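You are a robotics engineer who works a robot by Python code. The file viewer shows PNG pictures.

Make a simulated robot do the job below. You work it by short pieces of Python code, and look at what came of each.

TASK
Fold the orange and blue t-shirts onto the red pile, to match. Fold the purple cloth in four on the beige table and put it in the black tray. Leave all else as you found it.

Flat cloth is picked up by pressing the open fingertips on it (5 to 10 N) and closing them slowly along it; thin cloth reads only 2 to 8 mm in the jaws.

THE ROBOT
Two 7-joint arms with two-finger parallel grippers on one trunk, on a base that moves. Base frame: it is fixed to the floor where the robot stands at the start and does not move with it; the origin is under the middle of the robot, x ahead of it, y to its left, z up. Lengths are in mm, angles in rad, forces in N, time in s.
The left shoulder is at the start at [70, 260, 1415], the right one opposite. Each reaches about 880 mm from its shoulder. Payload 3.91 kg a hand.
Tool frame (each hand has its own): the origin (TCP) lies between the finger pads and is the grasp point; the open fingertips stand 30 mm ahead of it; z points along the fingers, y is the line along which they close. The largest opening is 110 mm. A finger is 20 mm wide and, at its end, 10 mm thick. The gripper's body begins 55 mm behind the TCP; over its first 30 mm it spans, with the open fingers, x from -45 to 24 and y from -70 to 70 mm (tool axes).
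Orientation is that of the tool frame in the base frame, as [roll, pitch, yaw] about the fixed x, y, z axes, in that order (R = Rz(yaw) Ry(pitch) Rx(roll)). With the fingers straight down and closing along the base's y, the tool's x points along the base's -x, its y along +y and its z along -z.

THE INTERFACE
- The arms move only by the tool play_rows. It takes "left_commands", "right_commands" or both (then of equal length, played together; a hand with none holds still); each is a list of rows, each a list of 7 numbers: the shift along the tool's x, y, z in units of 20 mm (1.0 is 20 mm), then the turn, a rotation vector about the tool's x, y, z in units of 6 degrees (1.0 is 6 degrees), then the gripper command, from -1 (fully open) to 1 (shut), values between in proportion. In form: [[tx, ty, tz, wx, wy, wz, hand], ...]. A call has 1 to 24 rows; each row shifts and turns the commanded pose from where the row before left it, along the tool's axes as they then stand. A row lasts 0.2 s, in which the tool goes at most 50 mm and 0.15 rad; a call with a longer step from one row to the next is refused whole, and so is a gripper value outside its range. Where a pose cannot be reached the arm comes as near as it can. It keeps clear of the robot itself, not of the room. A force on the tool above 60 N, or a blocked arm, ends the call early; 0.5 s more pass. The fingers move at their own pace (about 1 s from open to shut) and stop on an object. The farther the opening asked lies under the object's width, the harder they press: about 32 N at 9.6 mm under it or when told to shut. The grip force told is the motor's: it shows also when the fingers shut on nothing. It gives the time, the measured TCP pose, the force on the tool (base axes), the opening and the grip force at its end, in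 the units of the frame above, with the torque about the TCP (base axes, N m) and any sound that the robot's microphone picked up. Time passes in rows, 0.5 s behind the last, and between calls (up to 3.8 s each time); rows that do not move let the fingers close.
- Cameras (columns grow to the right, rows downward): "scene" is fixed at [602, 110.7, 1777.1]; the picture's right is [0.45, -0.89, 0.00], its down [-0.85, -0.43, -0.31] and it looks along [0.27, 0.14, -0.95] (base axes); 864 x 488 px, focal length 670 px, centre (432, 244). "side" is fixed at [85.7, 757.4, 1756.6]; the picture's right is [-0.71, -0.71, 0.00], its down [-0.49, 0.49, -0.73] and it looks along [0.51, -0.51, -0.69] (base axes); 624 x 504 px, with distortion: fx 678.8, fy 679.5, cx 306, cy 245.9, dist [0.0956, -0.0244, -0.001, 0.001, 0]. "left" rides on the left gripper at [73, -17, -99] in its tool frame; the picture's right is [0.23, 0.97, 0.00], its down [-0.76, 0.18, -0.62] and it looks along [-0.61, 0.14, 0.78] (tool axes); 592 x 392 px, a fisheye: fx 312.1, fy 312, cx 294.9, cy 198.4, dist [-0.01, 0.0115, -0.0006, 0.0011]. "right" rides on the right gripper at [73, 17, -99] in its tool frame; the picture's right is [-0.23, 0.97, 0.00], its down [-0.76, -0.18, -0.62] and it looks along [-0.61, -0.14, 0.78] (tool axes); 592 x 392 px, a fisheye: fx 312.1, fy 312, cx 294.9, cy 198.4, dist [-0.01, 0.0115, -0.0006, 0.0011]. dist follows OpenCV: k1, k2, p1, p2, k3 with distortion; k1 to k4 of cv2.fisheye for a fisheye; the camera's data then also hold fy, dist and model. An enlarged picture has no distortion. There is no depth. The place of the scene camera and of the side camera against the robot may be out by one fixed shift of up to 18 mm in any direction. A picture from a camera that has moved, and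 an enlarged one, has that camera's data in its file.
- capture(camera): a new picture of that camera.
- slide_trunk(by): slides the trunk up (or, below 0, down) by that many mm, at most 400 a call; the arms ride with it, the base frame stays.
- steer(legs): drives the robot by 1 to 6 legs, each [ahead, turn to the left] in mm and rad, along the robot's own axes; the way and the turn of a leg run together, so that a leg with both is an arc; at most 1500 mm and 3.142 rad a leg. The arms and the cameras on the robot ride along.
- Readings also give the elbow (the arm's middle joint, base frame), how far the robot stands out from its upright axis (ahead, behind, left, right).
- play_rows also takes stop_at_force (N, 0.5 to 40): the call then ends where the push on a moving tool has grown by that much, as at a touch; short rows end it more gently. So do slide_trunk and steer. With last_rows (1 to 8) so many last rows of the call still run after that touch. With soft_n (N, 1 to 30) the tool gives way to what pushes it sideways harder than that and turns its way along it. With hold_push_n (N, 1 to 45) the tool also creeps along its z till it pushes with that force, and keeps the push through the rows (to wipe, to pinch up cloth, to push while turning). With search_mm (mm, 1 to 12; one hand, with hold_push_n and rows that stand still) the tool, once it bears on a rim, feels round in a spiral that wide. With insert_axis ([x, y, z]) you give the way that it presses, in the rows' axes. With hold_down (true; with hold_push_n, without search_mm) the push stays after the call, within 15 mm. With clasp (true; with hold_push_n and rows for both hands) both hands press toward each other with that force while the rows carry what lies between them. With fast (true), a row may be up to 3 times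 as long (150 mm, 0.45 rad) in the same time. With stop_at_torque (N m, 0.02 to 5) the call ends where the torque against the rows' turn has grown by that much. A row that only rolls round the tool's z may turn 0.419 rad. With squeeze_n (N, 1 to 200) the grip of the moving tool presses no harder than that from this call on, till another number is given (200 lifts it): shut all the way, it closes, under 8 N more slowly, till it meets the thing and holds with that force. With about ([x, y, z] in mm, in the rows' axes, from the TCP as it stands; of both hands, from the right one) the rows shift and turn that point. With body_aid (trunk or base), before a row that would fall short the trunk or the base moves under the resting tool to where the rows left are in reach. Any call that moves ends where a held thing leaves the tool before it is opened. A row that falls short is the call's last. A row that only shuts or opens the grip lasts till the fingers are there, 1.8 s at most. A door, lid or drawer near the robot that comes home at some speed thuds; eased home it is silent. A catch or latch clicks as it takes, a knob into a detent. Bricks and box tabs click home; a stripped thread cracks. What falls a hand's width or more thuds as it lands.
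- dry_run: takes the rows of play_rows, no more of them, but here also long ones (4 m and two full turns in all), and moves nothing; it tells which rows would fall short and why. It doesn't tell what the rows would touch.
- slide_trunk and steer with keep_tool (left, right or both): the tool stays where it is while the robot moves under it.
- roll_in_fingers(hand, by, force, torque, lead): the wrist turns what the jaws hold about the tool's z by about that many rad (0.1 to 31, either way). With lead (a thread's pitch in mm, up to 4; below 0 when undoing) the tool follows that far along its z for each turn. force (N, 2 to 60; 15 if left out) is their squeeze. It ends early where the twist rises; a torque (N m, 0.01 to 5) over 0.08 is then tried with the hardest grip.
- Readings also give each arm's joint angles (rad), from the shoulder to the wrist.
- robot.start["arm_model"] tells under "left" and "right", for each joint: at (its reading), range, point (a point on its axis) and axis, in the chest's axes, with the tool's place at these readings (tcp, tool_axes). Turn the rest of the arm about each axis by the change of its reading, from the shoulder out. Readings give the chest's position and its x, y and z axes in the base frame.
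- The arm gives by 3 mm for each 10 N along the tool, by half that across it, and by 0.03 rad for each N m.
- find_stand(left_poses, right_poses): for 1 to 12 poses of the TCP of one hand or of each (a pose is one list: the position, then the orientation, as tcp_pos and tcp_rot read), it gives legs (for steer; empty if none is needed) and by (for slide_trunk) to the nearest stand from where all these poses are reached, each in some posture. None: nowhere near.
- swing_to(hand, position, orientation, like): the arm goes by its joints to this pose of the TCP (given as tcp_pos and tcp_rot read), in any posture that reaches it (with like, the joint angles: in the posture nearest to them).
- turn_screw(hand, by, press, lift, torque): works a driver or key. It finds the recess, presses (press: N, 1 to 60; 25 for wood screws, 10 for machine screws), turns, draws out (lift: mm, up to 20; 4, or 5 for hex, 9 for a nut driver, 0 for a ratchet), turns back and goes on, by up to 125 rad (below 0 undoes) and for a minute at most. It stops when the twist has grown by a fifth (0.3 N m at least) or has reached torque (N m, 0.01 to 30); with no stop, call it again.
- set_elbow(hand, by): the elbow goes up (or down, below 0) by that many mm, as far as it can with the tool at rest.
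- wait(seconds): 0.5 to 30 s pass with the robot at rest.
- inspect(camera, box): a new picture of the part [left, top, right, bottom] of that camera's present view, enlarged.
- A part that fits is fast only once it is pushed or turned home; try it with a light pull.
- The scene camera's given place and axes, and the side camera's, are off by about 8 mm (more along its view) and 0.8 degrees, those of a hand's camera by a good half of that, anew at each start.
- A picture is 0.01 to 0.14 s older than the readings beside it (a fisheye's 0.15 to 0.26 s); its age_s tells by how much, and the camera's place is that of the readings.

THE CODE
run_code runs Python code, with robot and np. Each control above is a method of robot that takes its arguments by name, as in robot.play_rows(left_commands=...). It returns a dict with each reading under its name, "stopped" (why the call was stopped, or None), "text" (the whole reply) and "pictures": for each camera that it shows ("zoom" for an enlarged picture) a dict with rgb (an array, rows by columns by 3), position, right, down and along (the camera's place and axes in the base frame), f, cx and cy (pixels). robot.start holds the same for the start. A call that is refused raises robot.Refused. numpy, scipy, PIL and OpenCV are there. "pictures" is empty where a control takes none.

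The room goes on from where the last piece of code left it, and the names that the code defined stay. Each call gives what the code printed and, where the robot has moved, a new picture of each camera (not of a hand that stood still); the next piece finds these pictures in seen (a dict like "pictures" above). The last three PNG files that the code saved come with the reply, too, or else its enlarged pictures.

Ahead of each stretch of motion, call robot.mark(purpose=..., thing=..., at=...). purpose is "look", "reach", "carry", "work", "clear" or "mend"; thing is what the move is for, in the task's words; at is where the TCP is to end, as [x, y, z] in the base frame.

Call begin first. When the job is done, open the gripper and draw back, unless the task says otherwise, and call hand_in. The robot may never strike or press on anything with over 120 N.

Request:
begin()

```text
The code runs in /workdir/runs/start0.
time: 0.0
left_tcp_pos: [490.2, 347.9, 885.3]
left_tcp_rot: [3.142, 0.0, 3.142]
left_contact_force: [0.0, 0.0, 0.0]
left_moment: [0.0, 0.0, 0.0]
left_gripper_width: 110.0
left_gripper_force: 0.1
left_joint angles: [0.23, 0.061, 0.148, 1.499, 0.152, -1.738, -0.307]
left_elbow: [186.0, 288.0, 1055.0]
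right_tcp_pos: [470.2, -170.7, 906.5]
right_tcp_rot: [3.142, 0.0, -3.14]
right_contact_force: [0.0, 0.0, 0.0]
right_moment: [0.0, 0.0, 0.0]
right_gripper_width: 110.0
right_gripper_force: 0.1
right_joint angles: [0.188, -0.031, -0.243, 1.632, 0.066, -1.822, 0.178]
right_elbow: [171.0, -241.0, 1050.0]
trunk travel left (down, up): [-925.0, 15.0]
robot x, y, heading: [2.4, 2.9, -0.002]
stands out: [540.0, 280.0, 420.0, 320.0]
chest position: [0.2, 0.1, 1415.1]
chest axes: [[1.0, 0.0, -0.0001], [0.0, 1.0, -0.0001], [0.0001, 0.0001, 1.0]]
at 0 s; pictures: scene, right, left, side
```

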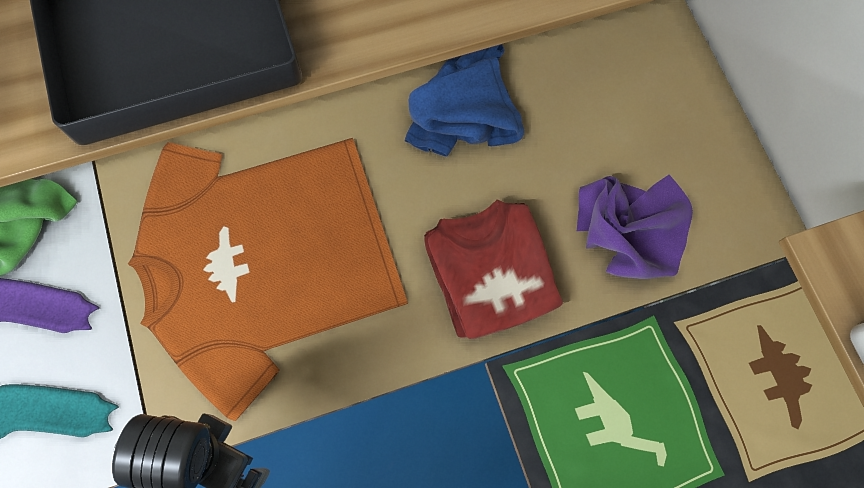

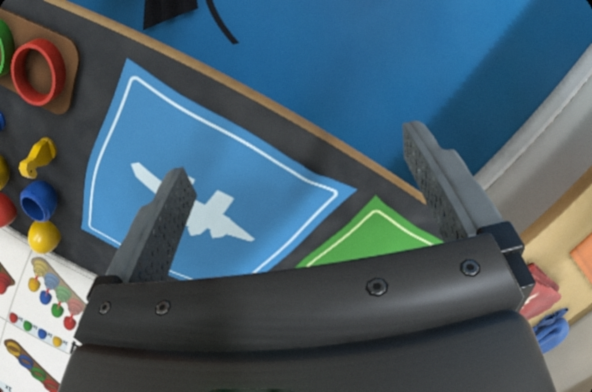

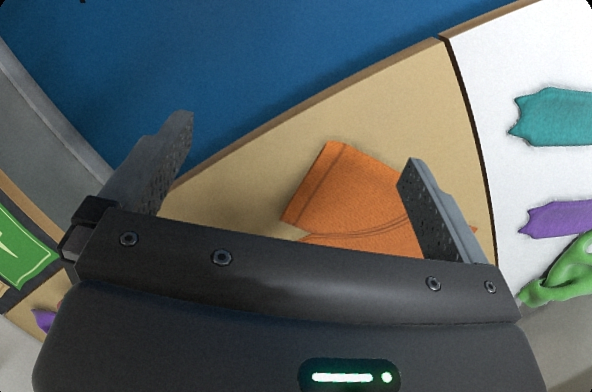

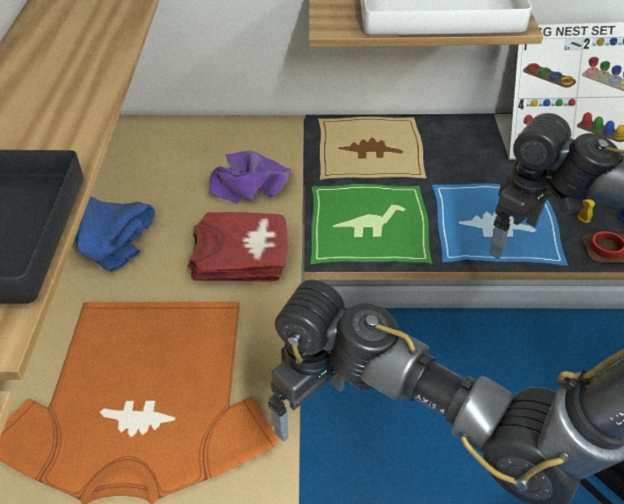

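```python
import numpy as np, cv2, json
from PIL import Image
s=robot.start
print([k for k in s.keys()])
for k,p in s['pictures'].items():
    print(k,{a:(b if a!='rgb' else b.shape) for a,b in p.items()})
print(s['arm_model'])
r=robot.inspect(camera='scene',box=[400,170,720,360])
print(r['text'])
r=robot.inspect(camera='scene',box=[370,20,570,180])
r=robot.inspect(camera='side',box=[50,130,320,320])
```

```text
['stopped', 'text', 'time', 'left_tcp_pos', 'left_tcp_rot', 'left_contact_force', 'left_moment', 'left_gripper_width', 'left_gripper_force', 'left_joint angles', 'left_elbow', 'right_tcp_pos', 'right_tcp_rot', 'right_contact_force', 'right_moment', 'right_gripper_width', 'right_gripper_force', 'right_joint angles', 'right_elbow', 'trunk travel left (down, up)', 'robot x, y, heading', 'stands out', 'chest position', 'chest axes', 'pictures', 'arm_model']
scene {'position': array([ 602. ,  110.7, 1777.1]), 'right': array([ 0.4468, -0.8946,  0.    ]), 'down': array([-0.852 , -0.4255, -0.3051]), 'along': array([ 0.2729,  0.1363, -0.9523]), 'f': 670.4, 'cx': 432.0, 'cy': 244.0, 'age_s': 0.037, 'rgb': (488, 864, 3)}
right {'position': array([ 396.9, -153.8, 1004.9]), 'right': array([ 2.266e-01,  9.740e-01, -4.000e-04]), 'down': array([ 0.7617, -0.1769,  0.6234]), 'along': array([ 0.6071, -0.1416, -0.782 ]), 'f': 312.1, 'cx': 294.9, 'cy': 198.4, 'fy': 312.0, 'dist': array([-0.01  ,  0.0115, -0.0006,  0.0011]), 'model': 'fisheye', 'age_s': 0.248, 'rgb': (392, 592, 3)}
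left {'position': array([417.8, 331. , 984.3]), 'right': array([-0.2268,  0.9739, -0.0011]), 'down': array([0.7618, 0.1781, 0.6228]), 'along': array([ 0.6068,  0.1404, -0.7824]), 'f': 312.1, 'cx': 294.9, 'cy': 198.4, 'fy': 312.0, 'dist': array([-0.01  ,  0.0115, -0.0006,  0.0011]), 'model': 'fisheye', 'age_s': 0.218, 'rgb': (392, 592, 3)}
side {'position': array([  85.7,  757.4, 1756.6]), 'right': array([-0.7081, -0.7061,  0.    ]), 'down': array([-0.4852,  0.4865, -0.7265]), 'along': array([ 0.513 , -0.5144, -0.6871]), 'f': 678.8, 'cx': 306.0, 'cy': 245.9, 'fy': 679.5, 'dist': array([ 0.0956, -0.0244, -0.001 ,  0.001 ,  0.    ]), 'model': 'radial', 'age_s': 0.082, 'rgb': (504, 624, 3)}
{'left': {'at': [0.23073, 0.06144, 0.14835, 1.49959, 0.15115, -1.73887, -0.30753], 'range': [[-1.15192, 2.96706], [-0.40143, 2.56563], [-2.56563, 2.56563], [0.03491, 2.51327], [-1.46608, 1.46608], [-2.00713, 2.00713], [-3.00197, 3.00197]], 'point': [[69.8, 187.7, 0.1], [69.8, 260.1, 0.1], [95.7, 267.0, -110.2], [186.0, 287.9, -360.3], [417.1, 324.6, -352.5], [490.0, 347.8, -339.5], [490.0, 347.8, -394.5]], 'axis': [[0.0, -1.0, -0.0001], [0.9735, 0.0, 0.2288], [-0.2284, -0.0615, 0.9716], [0.1578, -0.9871, -0.0253], [-0.1594, -0.0508, 0.9859], [0.3028, -0.9531, -0.0001], [-0.0001, -0.0002, 1.0]], 'slides': [False, False, False, False, False, False, False], 'tcp': [490.0, 347.8, -529.5], 'tool_axes': [[-1.0, 0.0, -0.0001], [0.0, 1.0, 0.0002], [0.0001, 0.0002, -1.0]]}, 'right': {'at': [0.18919, -0.03089, -0.24295, 1.63118, 0.06702, -1.8223, 0.17837], 'range': [[-1.15192, 2.96706], [-0.40143, 2.56563], [-2.56563, 2.56563], [0.03491, 2.51327], [-1.46608, 1.46608], [-2.00713, 2.00713], [-3.00197, 3.00197]], 'point': [[69.8, -187.9, 0.1], [69.8, -260.2, 0.1], [91.2, -256.7, -111.4], [170.5, -241.1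, -365.5], [396.0, -184.4, -337.8], [469.9, -171.0, -318.4], [469.9, -171.0, -373.4]], 'axis': [[0.0, -1.0, -0.0001], [-0.9821, 0.0, -0.1882], [0.1882, 0.0309, -0.9817], [0.2419, -0.9702, 0.0158], [0.2452, 0.0454, -0.9684], [0.1785, -0.9839, -0.0009], [0.0003, 0.001, -1.0]], 'slides': [False, False, False, False, False, False, False], 'tcp': [469.9, -170.8, -508.4], 'tool_axes': [[-1.0, -0.001, -0.0003], [-0.001, 1.0, 0.001], [0.0003, 0.001, -1.0]]}}
2.57 times; it has an f, cx and cy of its own
at 0 s; pictures: 002_zoom.png, 003_zoom.png, 004_zoom.png
```

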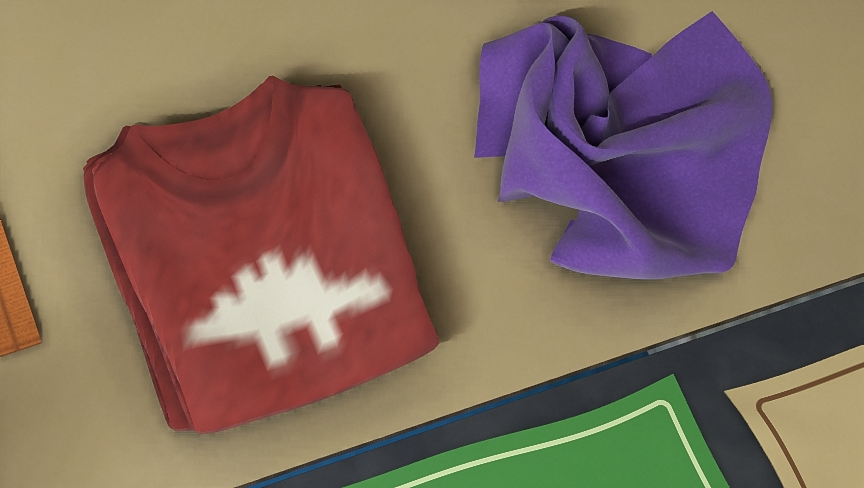

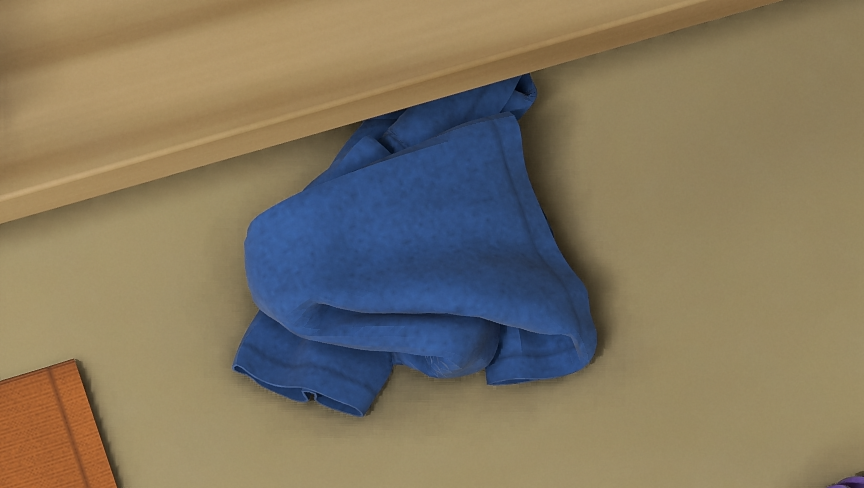

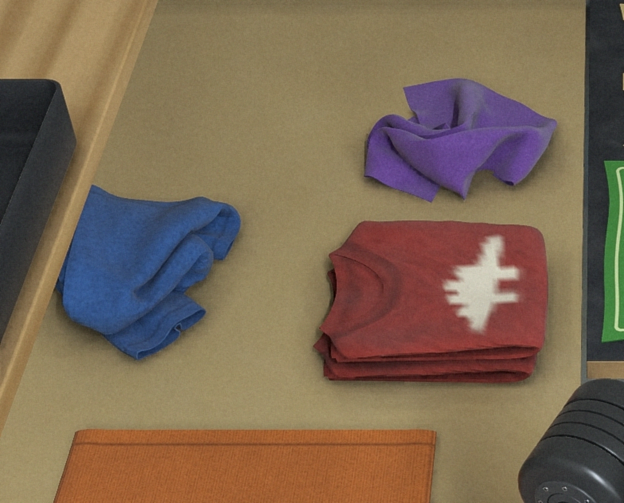

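```python
from scipy.spatial.transform import Rotation as Rot
def ray(p,u,v):
    fx=p['f'];fy=p.get('fy',fx)
    K=np.array([[fx,0,p['cx']],[0,fy,p['cy']],[0,0,1.]])
    pt=np.array([[[u,v]]],float)
    m=p.get('model')
    if m=='fisheye': x,y=cv2.fisheye.undistortPoints(pt,K,np.array(p['dist'],float))[0,0]
    elif m=='radial': x,y=cv2.undistortPoints(pt,K,np.array(p['dist'],float))[0,0]
    else: x,y=(u-p['cx'])/fx,(v-p['cy'])/fy
    d=np.array(p['right'])*x+np.array(p['down'])*y+np.array(p['along'])
    return np.array(p['position'],float),d/np.linalg.norm(d)
def onz(p,u,v,z):
    o,d=ray(p,u,v); return o+d*(z-o[2])/d[2]
def proj(p,P):
    P=np.atleast_2d(np.array(P,float))-np.array(p['position'])
    c=np.stack([P@np.array(p['right']),P@np.array(p['down']),P@np.array(p['along'])],1)
    fx=p['f'];fy=p.get('fy',fx)
    m=p.get('model')
    if m=='fisheye':
        r=np.hypot(c[:,0],c[:,1]);th=np.arctan2(r,c[:,2]);k=p['dist']
        td=th*(1+k[0]*th**2+k[1]*th**4+k[2]*th**6+k[3]*th**8)
        x=c[:,0]/np.maximum(r,1e-9)*td;y=c[:,1]/np.maximum(r,1e-9)*td
    else:
        x=c[:,0]/c[:,2];y=c[:,1]/c[:,2]
        if m=='radial':
            k1,k2,p1,p2,k3=p['dist'];r2=x*x+y*y;f=1+k1*r2+k2*r2**2+k3*r2**3
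            x,y=x*f+2*p1*x*y+p2*(r2+2*x*x),y*f+p1*(r2+2*y*y)+2*p2*x*y
    return np.stack([x*fx+p['cx'],y*fy+p['cy']],1)
def tri(obs):
    A=np.zeros((3,3));b=np.zeros(3);rs=[]
    for p,u,v in obs:
        o,d=ray(p,u,v);M=np.eye(3)-np.outer(d,d);A+=M;b+=M@o;rs.append((M,o))
    X=np.linalg.solve(A,b)
    return X.round(1),[round(float(np.linalg.norm(M@(X-o))),1) for M,o in rs]
S0=robot.start['pictures']
sc,sd,L0,R0=S0['scene'],S0['side'],S0['left'],S0['right']
print('hem far',tri([(sc,354,138),(sd,84,303)]))
print('hem near',tri([(sc,408,303),(sd,239,302)]))
print('sleeve near a',tri([(sc,279,369),(sd,253,397),(L0,281,219)]))
print('sleeve near b',tri([(sc,235,420),(sd,280,444),(L0,330,141)]))
print('green corner',tri([(sc,503,365),(sd,310,264)]))
print('green corner',tri([(sc,655,316),(sd,312,185)]))
print('green corner',tri([(sc,724,476),(sd,421,186)]))
print('tan corner',tri([(sc,674,321),(sd,320,179)]))
print('tan corner',tri([(sc,750,481),(sd,427,178)]))
print('tray corner',tri([(sc,296,58),(sd,76,152)]))
print('shelf2 corner',tri([(sc,783,238),(sd,309,40)]))
for n,b in [('scene',[0,0,360,200]),('side',[0,100,200,420]),('scene',[100,120,440,430])]:
    r=robot.inspect(camera=n,box=b)
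```

```text
hem far (array([986.6, 443.5, 797.9]), [0.7, 0.7])
hem near (array([782.1, 240.2, 800.3]), [1.7, 1.7])
sleeve near a (array([610.1, 361.3, 783. ]), [7.4, 7.7, 8.2])
sleeve near b (array([520.1, 383.1, 781.2]), [5.5, 2.4, 3.8])
green corner (array([760.7,  74.3, 799.4]), [3.6, 3.6])
green corner (array([920.7, -93.4, 816.4]), [3.8, 3.8])
green corner (array([ 752.5, -260.2,  812.8]), [8.9, 8.9])
tan corner (array([ 925.3, -121.8,  815.4]), [5.2, 5.2])
tan corner (array([ 762.5, -294.9,  810.4]), [9.0, 9.0])
tray corner (array([ 894.8,  415.3, 1172.7]), [1.2, 1.2])
shelf2 corner (array([ 943.8, -109. , 1143.8]), [1.4, 1.4])
at 0 s; pictures: 005_zoom.png, 006_zoom.png, 007_zoom.png
```

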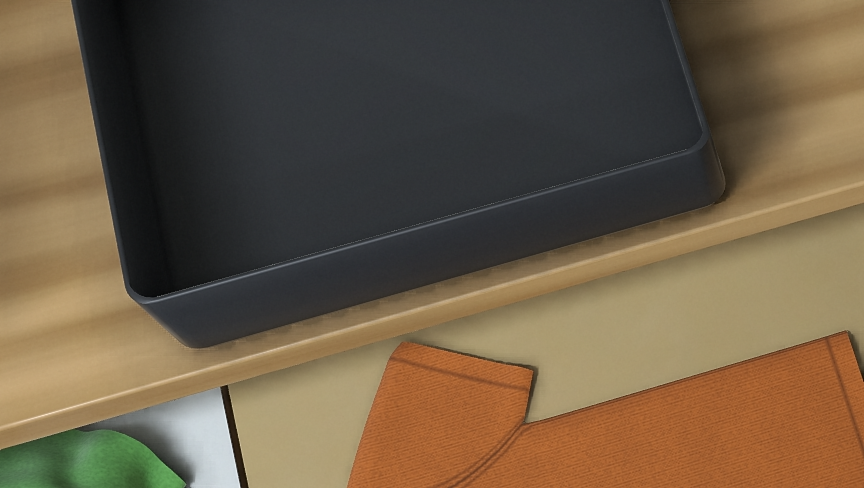

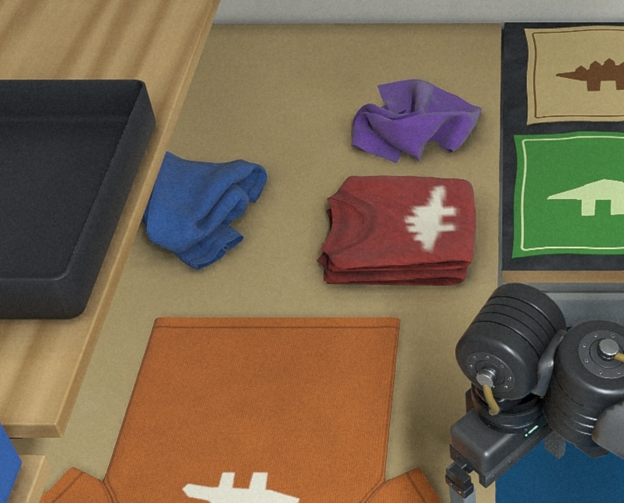

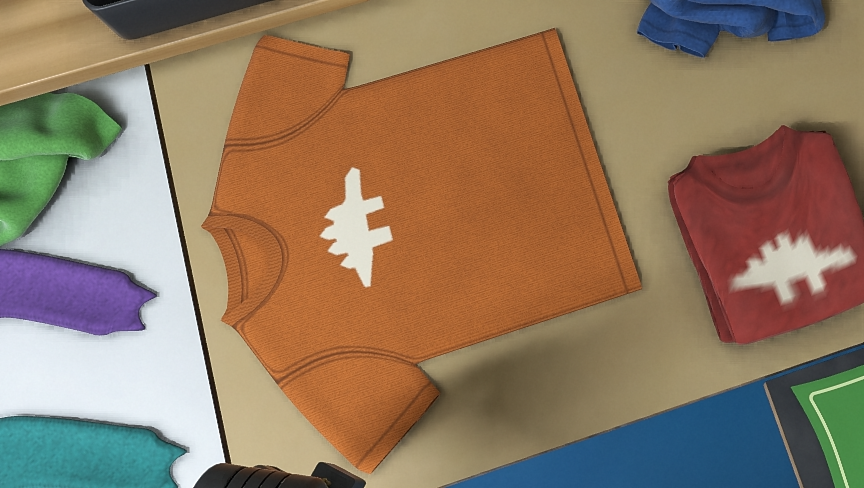

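```python
TH=np.deg2rad(45)
EU=np.array([np.cos(TH),np.sin(TH),0]);EV=np.array([-np.sin(TH),np.cos(TH),0]);EZ=np.array([0,0,1.])
def W(u,v,z): return EU*u+EV*v+EZ*z
def T(P): P=np.array(P,float); return np.array([P@EU,P@EV,P[2]])
def rect(p,z,u0=450,u1=1250,v0=-1050,v1=300,s=1.0,grid=50,name=None,marks=None):
    # picture: up = +u, left = +v
    us=np.arange(u1,u0,-1/s);vs=np.arange(v1,v0,-1/s)
    U,V=np.meshgrid(us,vs,indexing='ij')
    P=U[...,None]*EU+V[...,None]*EV+EZ*z
    q=proj(p,P.reshape(-1,3)).reshape(U.shape+(2,)).astype(np.float32)
    im=cv2.remap(np.ascontiguousarray(p['rgb']),q[...,0],q[...,1],cv2.INTER_CUBIC)
    raw=im.copy()
    if grid:
        ov=im.copy()
        for u in np.arange(np.ceil(u0/grid)*grid,u1,grid):
            y=int(round((u1-u)*s));cv2.line(ov,(0,y),(im.shape[1],y),(255,255,255),1)
        for v in np.arange(np.ceil(v0/grid)*grid,v1,grid):
            x=int(round((v1-v)*s));cv2.line(ov,(x,0),(x,im.shape[0]),(255,255,255),1)
        im=cv2.addWeighted(im,0.8,ov,0.2,0)
        for u in np.arange(np.ceil(u0/grid)*grid,u1,grid):
            y=int(round((u1-u)*s));cv2.putText(im,str(int(u)),(2,y-2),0,0.4,(255,255,0),1)
        for v in np.arange(np.ceil(v0/grid)*grid,v1,grid):
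            x=int(round((v1-v)*s));cv2.putText(im,str(int(v)),(x+2,12),0,0.4,(255,255,0),1)
    if marks:
        for (u,v) in marks: cv2.circle(im,(int(round((v1-v)*s)),int(round((u1-u)*s))),3,(0,255,0),1)
    if name: Image.fromarray(im).save(name)
    return raw
rect(sc,792,name='a.png');rect(sd,792,name='b.png');
```

```text
at 0 s; pictures: a.png, b.png
```

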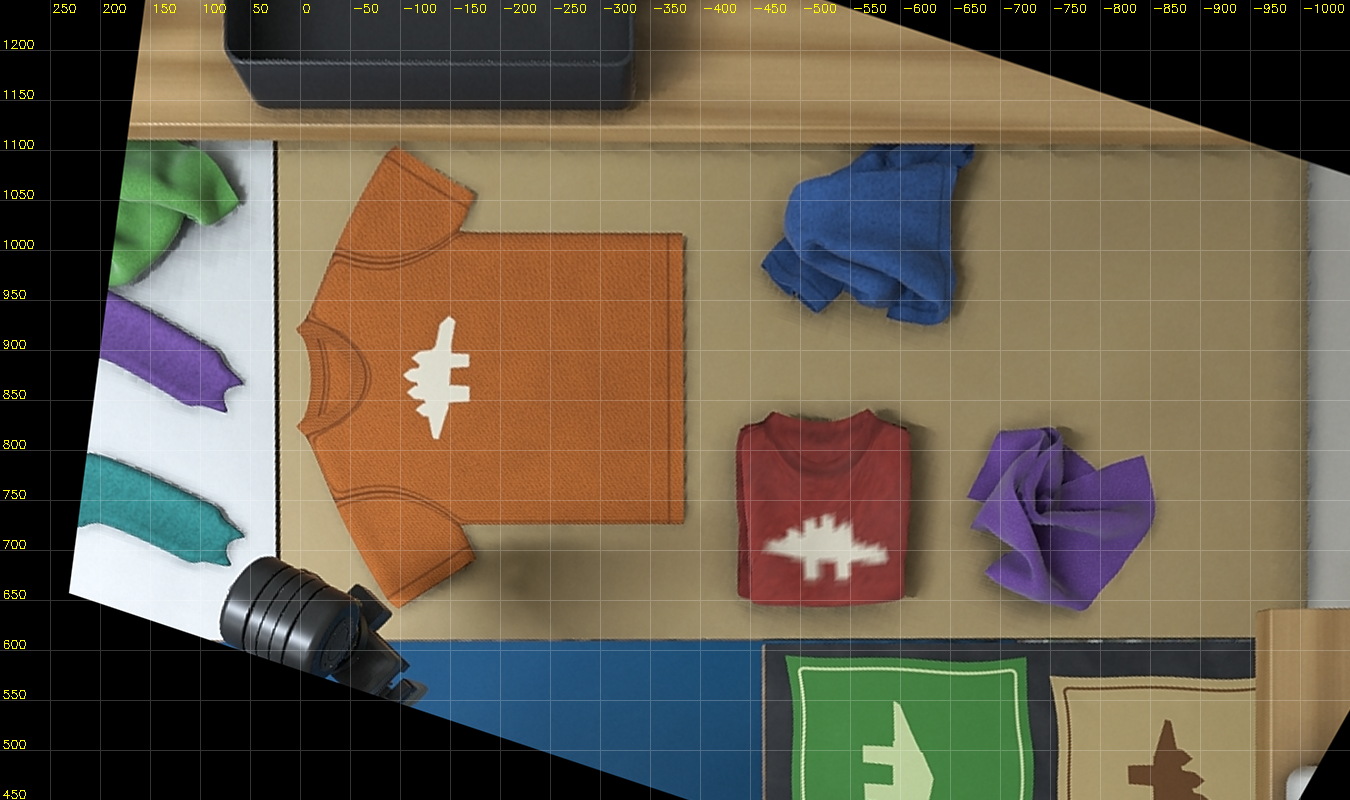

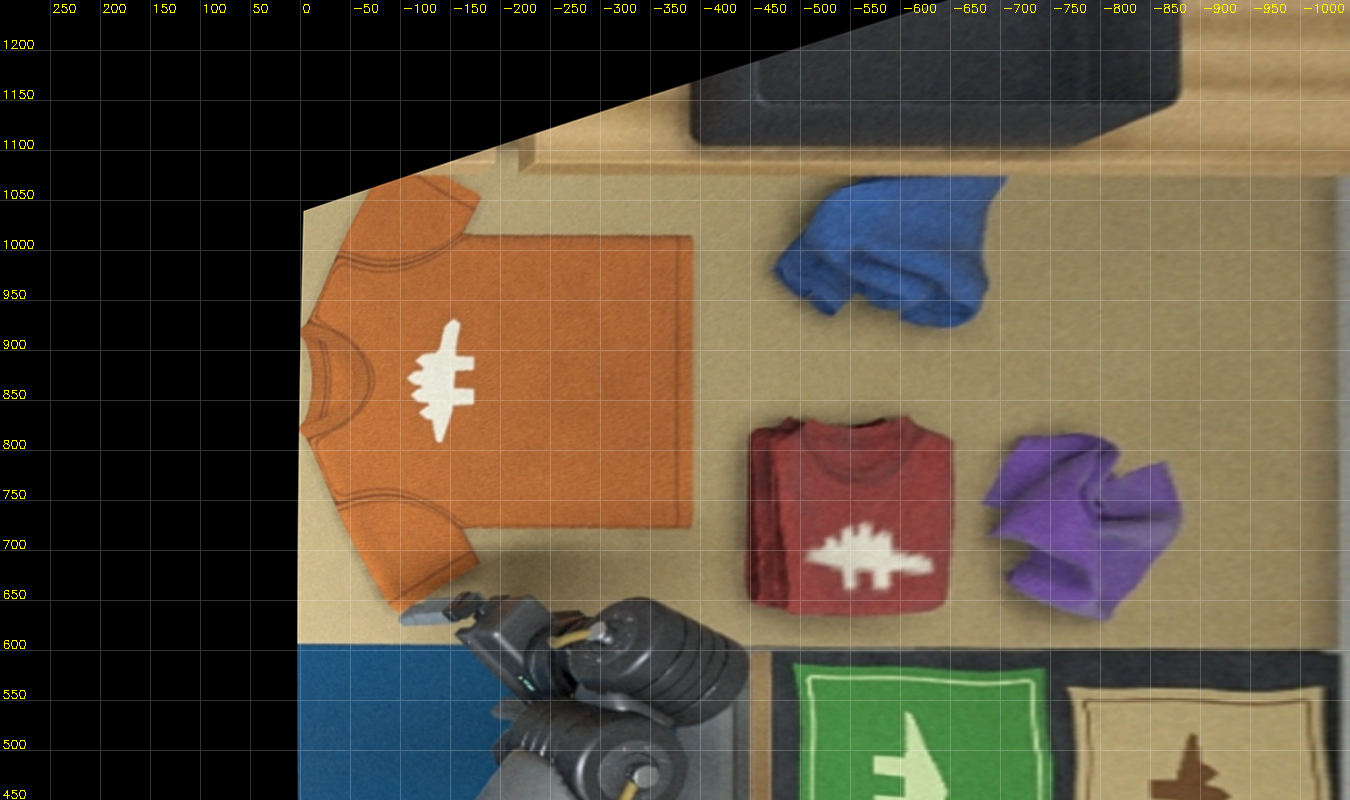

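```python
import time
r=robot.inspect(camera='side',box=[180,200,300,295]); Zs=r['pictures']['zoom']
r=robot.inspect(camera='side',box=[290,250,624,504])
r=robot.inspect(camera='left',box=[0,0,400,260])
print(T(sc['position']),T(sd['position']))
for z in (1080,1100,1120,1140):
    print(z,'scene shelf lower edge',T(onz(sc,400,69,z)).round(),'side',T(onz(sd,60,265,z)).round())
```

```text
[ 503.95500295 -347.4015616  1777.1       ] [ 596.16172722  474.96362492 1756.6       ]
1080 scene shelf lower edge [ 936. -451. 1080.] side [ 938. -202. 1080.]
1100 scene shelf lower edge [ 923. -448. 1100.] side [ 928. -182. 1100.]
1120 scene shelf lower edge [ 911. -445. 1120.] side [ 918. -162. 1120.]
1140 scene shelf lower edge [ 898. -442. 1140.] side [ 908. -142. 1140.]
at 0 s; pictures: 008_zoom.png, 009_zoom.png, 010_zoom.png
```

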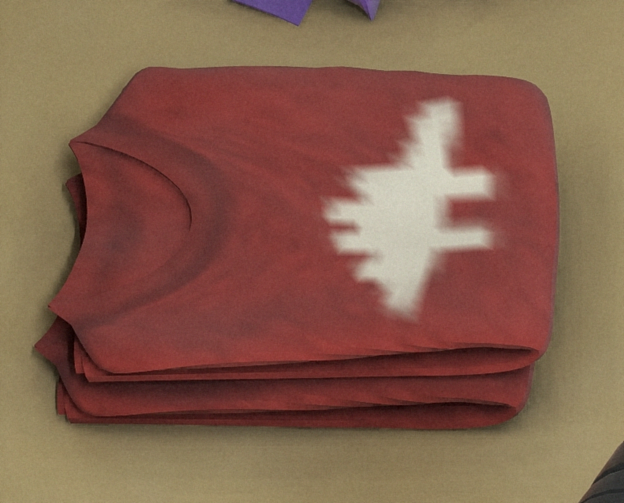

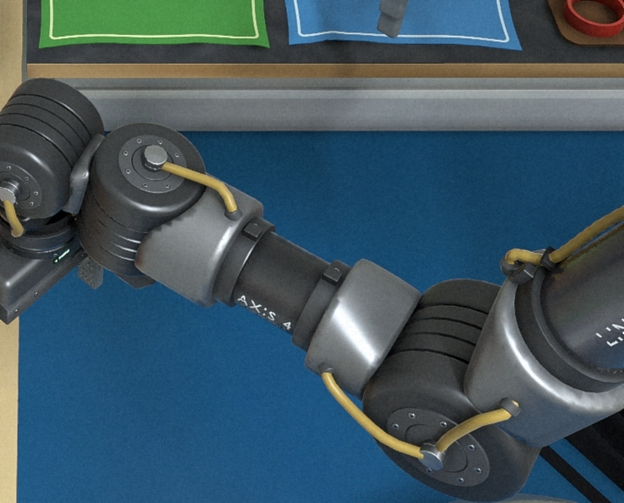

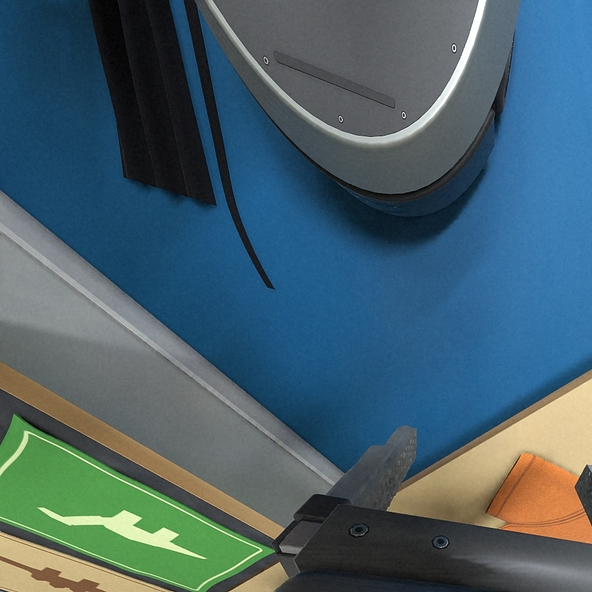

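```python
Zl=r['pictures']['zoom']
print({a:b for a,b in Zl.items() if a!='rgb'})
for z in (0,100,200,300):
    print(z,[onz(Zl,*q,z).round()[:2].tolist() for q in [(410,215),(470,190),(497,140),(340,190),(260,110)]])
print('cab',[T(onz(Zl,*q,0)).round().tolist() for q in [(0,192),(343,473)]],[T(onz(sd,*q,0)).round().tolist() for q in [(310,315),(620,315)]])
print('tape',[T(onz(Zl,*q,0)).round().tolist() for q in [(274,289),(215,205),(124,178)]])
r=robot.inspect(camera='scene',box=[415,190,585,345]); Zc=r['pictures']['zoom']
r=robot.inspect(camera='right',box=[0,0,400,260]); Zr=r['pictures']['zoom']
r=robot.inspect(camera='left',box=[250,0,592,260]); Zl2=r['pictures']['zoom']
```

```text
{'position': array([417.8, 331. , 984.3]), 'right': array([-0.2268,  0.9739, -0.0011]), 'down': array([0.7618, 0.1781, 0.6228]), 'along': array([ 0.6068,  0.1404, -0.7824]), 'f': 231.6, 'cx': 496.5, 'cy': 496.5, 'age_s': 0.218}
0 [[268.0, 50.0], [188.0, 204.0], [98.0, 257.0], [266.0, -131.0], [184.0, -291.0]]
100 [[283.0, 78.0], [211.0, 217.0], [130.0, 264.0], [281.0, -84.0], [208.0, -228.0]]
200 [[298.0, 107.0], [235.0, 230.0], [163.0, 272.0], [297.0, -37.0], [231.0, -165.0]]
300 [[314.0, 135.0], [258.0, 243.0], [195.0, 279.0], [312.0, 10.0], [255.0, -102.0]]
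cab [[-380.0, -1051.0, 0.0], [659.0, -1052.0, 0.0]] [[581.0, -1041.0, 0.0], [-454.0, -1045.0, 0.0]]
tape [[107.0, -631.0, 0.0], [-68.0, -591.0, -0.0], [-213.0, -739.0, 0.0]]
at 0 s; pictures: 011_zoom.png, 012_zoom.png, 013_zoom.png
```

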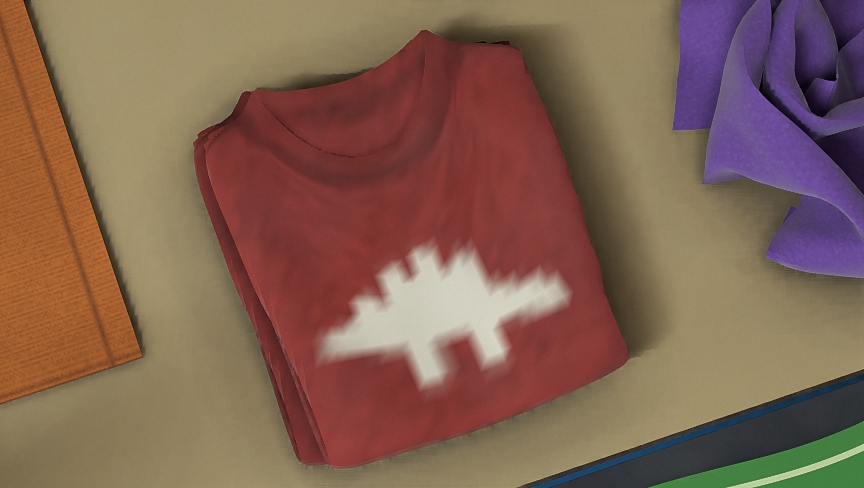

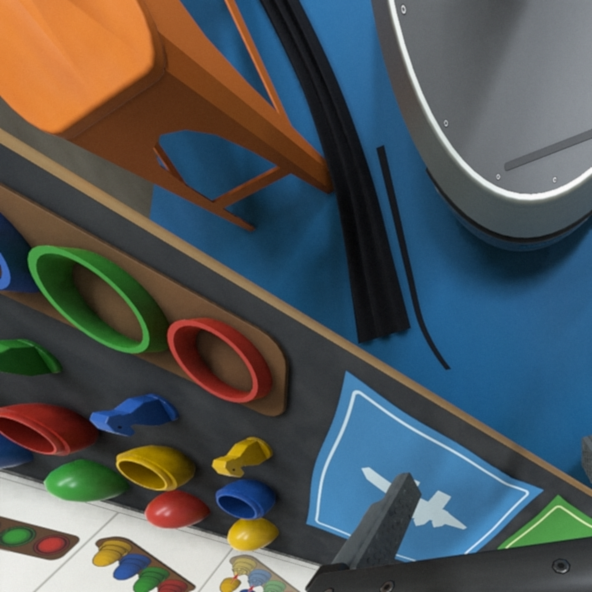

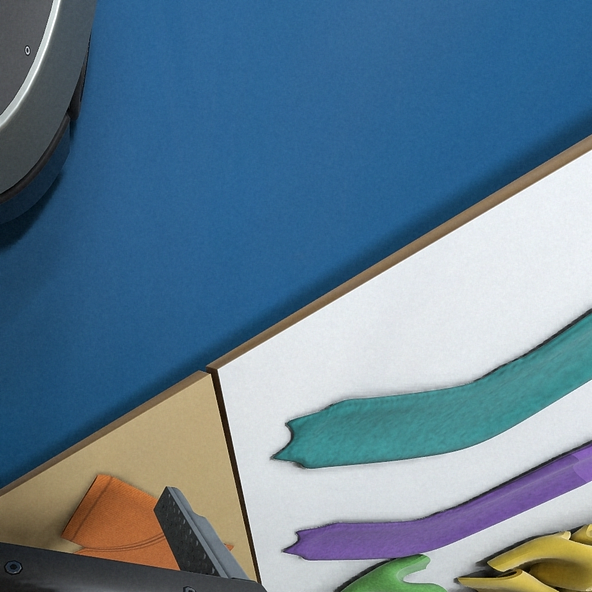

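```python
rect(L0,788,u0=400,u1=1250,v0=-500,v1=700,name='a.png');rect(R0,788,u0=-300,u1=900,v0=-1100,v1=-300,s=0.8,name='b.png')
AM=robot.start['arm_model']
def fk(h,q,full=False):
    m=AM[h];R=np.eye(3);t=np.zeros(3);pts=[];axs=[]
    for i in range(7):
        a=np.array(m['axis'][i],float);a/=np.linalg.norm(a);p=np.array(m['point'][i],float)
        pts.append(R@p+t);axs.append(R@a)
        Ri=Rot.from_rotvec(a*(q[i]-m['at'][i])).as_matrix()
        t=R@(p-Ri@p)+t;R=R@Ri
    P=R@np.array(m['tcp'])+t;Rt=R@np.array(m['tool_axes']).T
    return (P,Rt,np.array(pts),np.array(axs)) if full else (P,Rt)
def chest(u,v,hd,z):  # hd: heading against the table normal, deg
    return W(u,v,z),Rot.from_euler('z',TH+np.deg2rad(hd)).as_matrix()
def ik(h,P,Rt,ch,q0=None,it=150):
    c,Rc=ch;Pl=Rc.T@(P-c);Rl=Rc.T@Rt
    rg=np.array(AM[h]['range']);q=np.array(AM[h]['at'] if q0 is None else q0,float);mid=rg.mean(1);half=(rg[:,1]-rg[:,0])/2
    for k in range(it):
        p,R,pts,axs=fk(h,q,True)
        e=np.r_[(Pl-p)/300,Rot.from_matrix(Rl@R.T).as_rotvec()]
        J=np.vstack([np.cross(axs,p-pts).T/300,axs.T])
        Ji=J.T@np.linalg.inv(J@J.T+1e-3*np.eye(6))
        x=(q-mid)/half
        dq=Ji@e+(np.eye(7)-Ji@J)@(-0.3*x**7)*(k<it-20)
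        dq*=min(1,0.3/np.abs(dq).max()) if np.abs(dq).max()>0 else 1
        q=np.clip(q+dq,rg[:,0]+0.02,rg[:,1]-0.02)
        if k>10 and np.abs(dq).max()<2e-3 and np.linalg.norm(e)<3e-3: break
    p,R,pts,axs=fk(h,q,True)
    return q,np.linalg.norm(Pl-p),np.linalg.norm(Rot.from_matrix(Rl@R.T).as_rotvec()),pts@Rc.T+c
def ori(ax,tilt=0,tdir=0):
    # fingers down, tool x along table-angle ax (deg; 0=+u, 90=+v); fingers then tilted by tilt toward table-angle tdir
    a=TH+np.deg2rad(ax);x=np.array([np.cos(a),np.sin(a),0]);z=-EZ;y=np.cross(z,x)
    R=np.stack([x,y,z],1)
    b=TH+np.deg2rad(tdir);d=np.array([np.cos(b),np.sin(b),0])
    return Rot.from_rotvec(np.cross(z,d)*np.deg2rad(tilt)).as_matrix()@R
def test(ch,h,poses):
    q=None
    for (p,R) in poses:
        q,ep,er,pts=ik(h,W(*p),R,ch,q)
        print(h,p,'err',round(ep),round(er,2),'q',q.round(2),'elbow',T(pts[3]).round(),'wrist',T(pts[5]).round())
for st in [(270,-170,0,1400),(230,-170,0,1400)]:
    ch=chest(*st);print(st)
    for h,v,ax in [('left',-33,90),('right',-370,-90)]:
        test(ch,h,[((792,v,820),ori(ax)),((660,v,1130),ori(ax)),((660,v,1130),ori(ax,25,0)),((810,v,975),ori(ax)),((650,v,815),ori(ax,35,0))])
```

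```text
(270, -170, 0, 1400)
left (792, -33, 820) err 0 0.0 q [ 0.46  0.   -0.26  1.03 -0.89 -1.42 -0.45] elbow [ 536.   83. 1075.] wrist [ 792.  -33. 1010.]
left (660, -33, 1130) err 156 0.83 q [ 1.28  0.41 -1.66  2.44  1.45 -1.99 -1.1 ] elbow [ 683.  213. 1293.] wrist [ 627.  -22. 1374.]
left (660, -33, 1130) err 41 0.18 q [ 1.33  0.39 -2.1   2.49  1.32 -1.99 -0.68] elbow [ 686.  209. 1299.] wrist [ 587.  -36. 1298.]
left (810, -33, 975) err 0 0.0 q [ 0.45 -0.06 -0.35  1.53  0.25 -1.98 -1.46] elbow [ 529.   57. 1073.] wrist [ 810.  -33. 1165.]
left (650, -33, 815) err 0 0.0 q [ 0.06  0.36 -1.16  1.72  0.78 -1.03 -1.11] elbow [ 372.  198. 1038.] wrist [541. -33. 971.]
right (792, -370, 820) err 0 0.0 q [ 0.41  0.05 -0.11  1.09 -0.9  -1.46 -0.59] elbow [ 520. -447. 1066.] wrist [ 792. -370. 1010.]
right (660, -370, 1130) err 183 0.94 q [ 0.78  0.46 -0.88  2.49  0.84 -1.99 -1.25] elbow [ 601. -575. 1166.] wrist [ 625. -382. 1383.]
right (660, -370, 1130) err 45 0.14 q [ 1.12  0.66 -1.84  2.49  1.16 -1.99 -0.86] elbow [ 622. -639. 1254.] wrist [ 603. -367. 1286.]
right (810, -370, 975) err 2 0.01 q [ 0.41 -0.02 -0.19  1.58  0.15 -1.99 -1.52] elbow [ 520. -418. 1066.] wrist [ 810. -370. 1165.]
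right (650, -370, 815) err 0 0.0 q [-0.21  0.3  -0.64  1.79  0.46 -0.91 -1.3 ] elbow [ 287. -525. 1036.] wrist [ 541. -370.  971.]
(230, -170, 0, 1400)
left (792, -33, 820) err 0 0.0 q [ 0.63  0.02 -0.39  0.77 -0.86 -1.25 -0.42] elbow [ 547.   84. 1112.] wrist [ 792.  -33. 1010.]
left (660, -33, 1130) err 159 0.84 q [ 0.6   0.04 -0.52  2.29  0.33 -1.99 -1.25] elbow [ 535.   88. 1102.] wrist [ 627.  -22. 1375.]
left (660, -33, 1130) err 48 0.25 q [ 1.07  0.46 -1.66  2.4   1.14 -1.99 -0.94] elbow [ 609.  230. 1229.] wrist [ 576.  -32. 1307.]
left (810, -33, 975) err 0 0.0 q [ 0.55 -0.09 -0.33  1.35  0.31 -1.91 -1.53] elbow [ 521.   48. 1094.] wrist [ 810.  -33. 1165.]
left (650, -33, 815) err 0 0.0 q [-0.01  0.24 -0.86  1.65  0.61 -0.98 -1.25] elbow [ 315.  157. 1027.] wrist [541. -33. 971.]
right (792, -370, 820) err 0 0.0 q [ 0.57  0.09 -0.25  0.85 -0.88 -1.3  -0.55] elbow [ 530. -456. 1099.] wrist [ 792. -370. 1010.]
right (660, -370, 1130) err 173 0.91 q [ 0.61  0.19 -0.46  2.38  0.42 -1.99 -1.38] elbow [ 536. -489. 1109.] wrist [ 616. -378. 1383.]
right (660, -370, 1130) err 34 0.18 q [ 1.09  0.64 -1.71  2.47  1.28 -1.99 -1.1 ] elbow [ 584. -630. 1247.] wrist [ 578. -370. 1305.]
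right (810, -370, 975) err 0 0.0 q [ 0.52 -0.02 -0.2   1.41  0.22 -1.93 -1.59] elbow [ 514. -415. 1087.] wrist [ 810. -370. 1165.]
right (650, -370, 815) err 0 0.0 q [-0.14  0.25 -0.56  1.72  0.36 -0.93 -1.28] elbow [ 273. -509. 1030.] wrist [ 541. -370.  971.]
at 0 s; pictures: a.png, b.png
```

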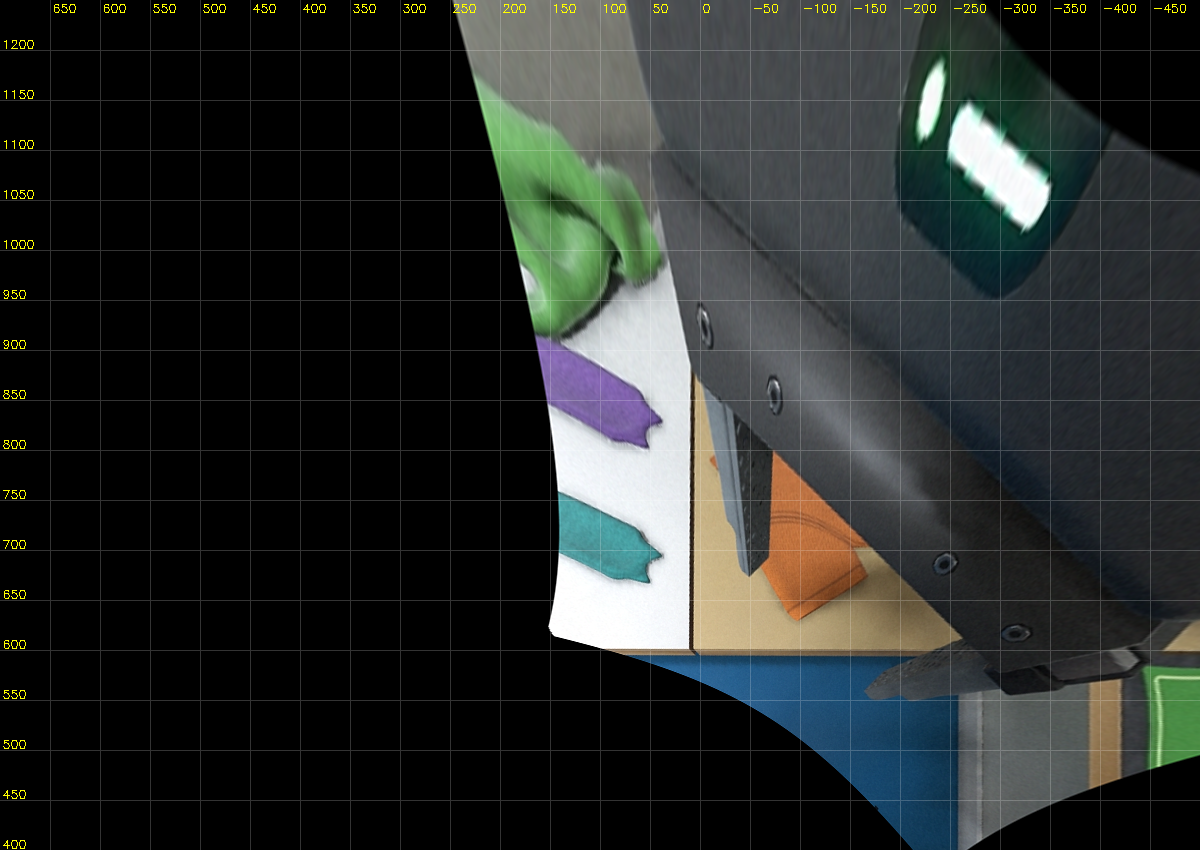

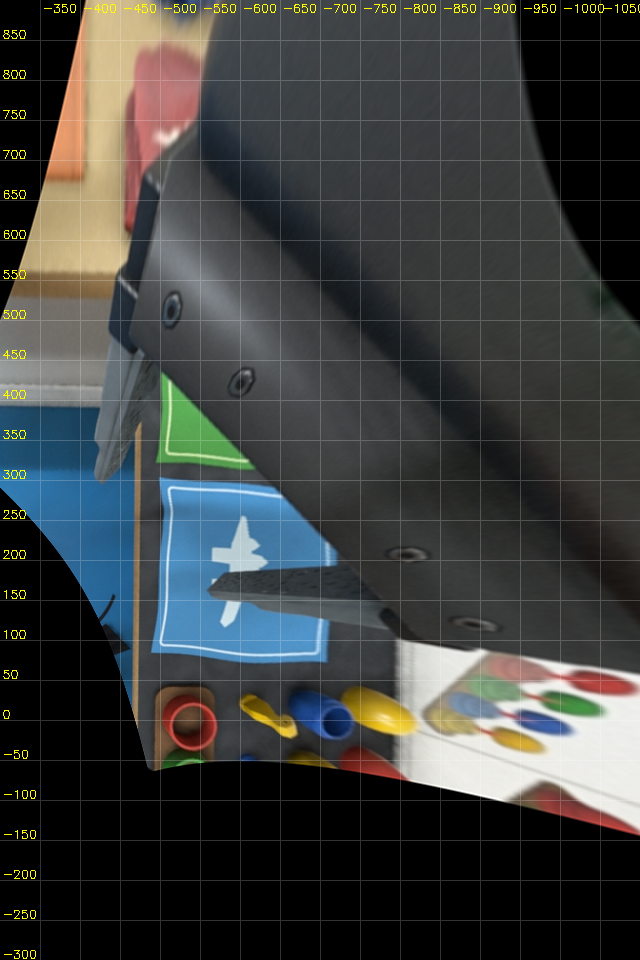

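```python
from scipy.optimize import least_squares
def px(p,u,v,z): return proj(p,W(u,v,z))[0]
# name -> list of (camera key, picture, pixel)
OBS={}
def add(name,key,p,uv): OBS.setdefault(name,[]).append((key,p,np.array(uv,float)))
for n,a,b in [('teal1',(714,57),(695,39)),('teal2',(685,71),(668,51)),('pur1',(867,58),(829,39)),('pur2',(838,73),(802,52))]:
    add(n,'scene',sc,px(sc,*a,792));add(n,'left',L0,px(L0,*b,788))
add('slA','scene',sc,px(sc,690,-175,792));add('slA','left',L0,px(L0,674,-168,788));add('slA','side',sd,px(sd,688,-179,792))
add('slB','scene',sc,px(sc,643,-98,792));add('slB','left',L0,px(L0,631,-98,788))
for n,a,b in [('hemF',(1016,-383),(1015,-392)),('hemN',(727,-384),(723,-392)),('colF',(921,3),(912,0)),('colN',(823,3),(822,0)),('slFA',(1056,-175),(1053,-181)),('pitF',(1018,-160),(1016,-165)),('pitN',(727,-160),(724,-165)),('dino1',(811,-136),(808,-139)),('dino2',(934,-149),(931,-153))]:
    add(n,'scene',sc,px(sc,*a,792));add(n,'side',sd,px(sd,*b,792))
add('g1','scene',sc,(503,365));add('g1','side',sd,(310,264));add('g1','left',Zl,(275,551))
add('g2','scene',sc,(655,316));add('g2','side',sd,(312,185))
add('g3','scene',sc,(724,476));add('g3','side',sd,(421,186))
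add('g4','side',sd,(432,263));add('g4','right',R0,(376,196));add('g4','left',Zl,(15,416))
add('b1','side',sd,(440,263));add('b1','right',R0,(357,190))
add('b2','side',sd,(567,265));add('b2','right',R0,(128,59))
add('t1','scene',sc,(674,321));add('t1','side',sd,(320,179))
add('t2','scene',sc,(750,481));add('t2','side',sd,(427,178))
PLANE={n:('dark' if n[0] in 'gbt' and n[1].isdigit() else 'beige') for n in OBS}
CAL={k:np.zeros(6) for k in ('scene','side','left','right')}
def fix(key,p,cal=None):
    c=(CAL if cal is None else cal)[key];A=np.stack([p['right'],p['down'],p['along']],1).astype(float)
    if key in('left','right'):
        # offsets are held in the axes of the hand camera
        pass
    A2=A@Rot.from_rotvec(c[3:]).as_matrix()
    q=dict(p);q['position']=np.array(p['position'])+A@c[:3];q['right'],q['down'],q['along']=A2.T
    return q
def bundle(zfix=None,verbose=True):
    names=list(OBS);X0=[]
    for n in names:
        if PLANE.get(n): X0.append(onz(OBS[n][0][1],*OBS[n][0][2],760))
        elif n in KNOWN: X0.append(KNOWN[n])
        else: X0.append(tri([(p,*uv) for k,p,uv in OBS[n]])[0])
    keys=list(CAL)
    def un(x): return {k:x[6*i:6*i+6]*np.array([1,1,1,.001,.001,.001]) for i,k in enumerate(keys)},x[24:27],x[27:29],x[29:].reshape(-1,3)
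    def f(x,rep=False):
        cal,sh,zz,X=un(x);res=[]
        for n,P in zip(names,X):
            for k,p,uv in OBS[n]:
                e=(proj(fix(k,p,cal),P)[0]-uv)/1.2;res+=list(e)
                if rep and np.linalg.norm(e)>1.8: print(n,k,(e*1.2).round(1))
            if PLANE.get(n): res.append((P[2]-zz[0 if PLANE[n]=='beige' else 1])/1.5)
            if n in KNOWN: res+=list((P-KNOWN[n])/1.5)
        for k,p in (('scene',sc),('side',sd)):
            A=np.stack([p['right'],p['down'],p['along']],1)
            res+=list((cal[k][:3]-A.T@sh)/np.array([5,5,9]))+list(cal[k][3:]/0.009)
        for k in ('left','right'): res+=list(cal[k][:3]/np.array([2.5,2.5,4]))+list(cal[k][3:]/0.005)
        res+=list(sh/9)
        if zfix is not None: res.append((zz[0]-zfix)/0.5)
        return np.array(res)
    x0=np.r_[np.zeros(27),760,760,np.ravel(X0)]
    o=least_squares(f,x0,loss='soft_l1',f_scale=2.0);f(o.x,True)
    cal,sh,zz,X=un(o.x);CAL.update(cal)
    if verbose:
        print('z',zz.round(1),'shift',sh.round(1),'cost',o.cost)
        for k in cal: print(k,cal[k][:3].round(1),np.rad2deg(cal[k][3:]).round(2))
    return dict(zip(names,X)),zz
KNOWN={}
X,zz=bundle()
for n in X: print(n,T(X[n]).round())
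rect(fix('scene',sc),zz[0],name='a.png');rect(fix('side',sd),zz[0],name='b.png');
```

```text
z [757.1 755. ] shift [0.  0.3 2.4] cost 10.122963109337281
scene [ 0.1 -2.1 -7.1] [0.11 0.95 0.09]
side [ 0.3 -0.5 -1. ] [-0.65 -0.37 -0.03]
left [-0.7  0.5 -0.2] [-0.03  0.06  0.1 ]
right [ 0.4 -0.8  0.2] [ 0.07  0.04 -0.06]
teal1 [722.  55. 757.]
teal2 [691.  69. 757.]
pur1 [879.  55. 757.]
pur2 [849.  70. 757.]
slA [ 697. -185.  757.]
slB [ 647. -104.  757.]
hemF [1035. -403.  757.]
hemN [ 734. -403.  757.]
colF [931.  -3. 757.]
colN [835.  -2. 757.]
slFA [1075. -188.  757.]
pitF [1036. -172.  757.]
pitN [ 734. -170.  757.]
dino1 [ 821. -145.  757.]
dino2 [ 949. -160.  757.]
g1 [ 595. -509.  755.]
g2 [ 590. -763.  755.]
g3 [ 339. -759.  755.]
g4 [ 346. -509.  755.]
b1 [ 325. -514.  754.]
b2 [  74. -503.  755.]
t1 [ 572. -788.  755.]
t2 [ 321. -792.  755.]
at 0 s; pictures: a.png, b.png
```

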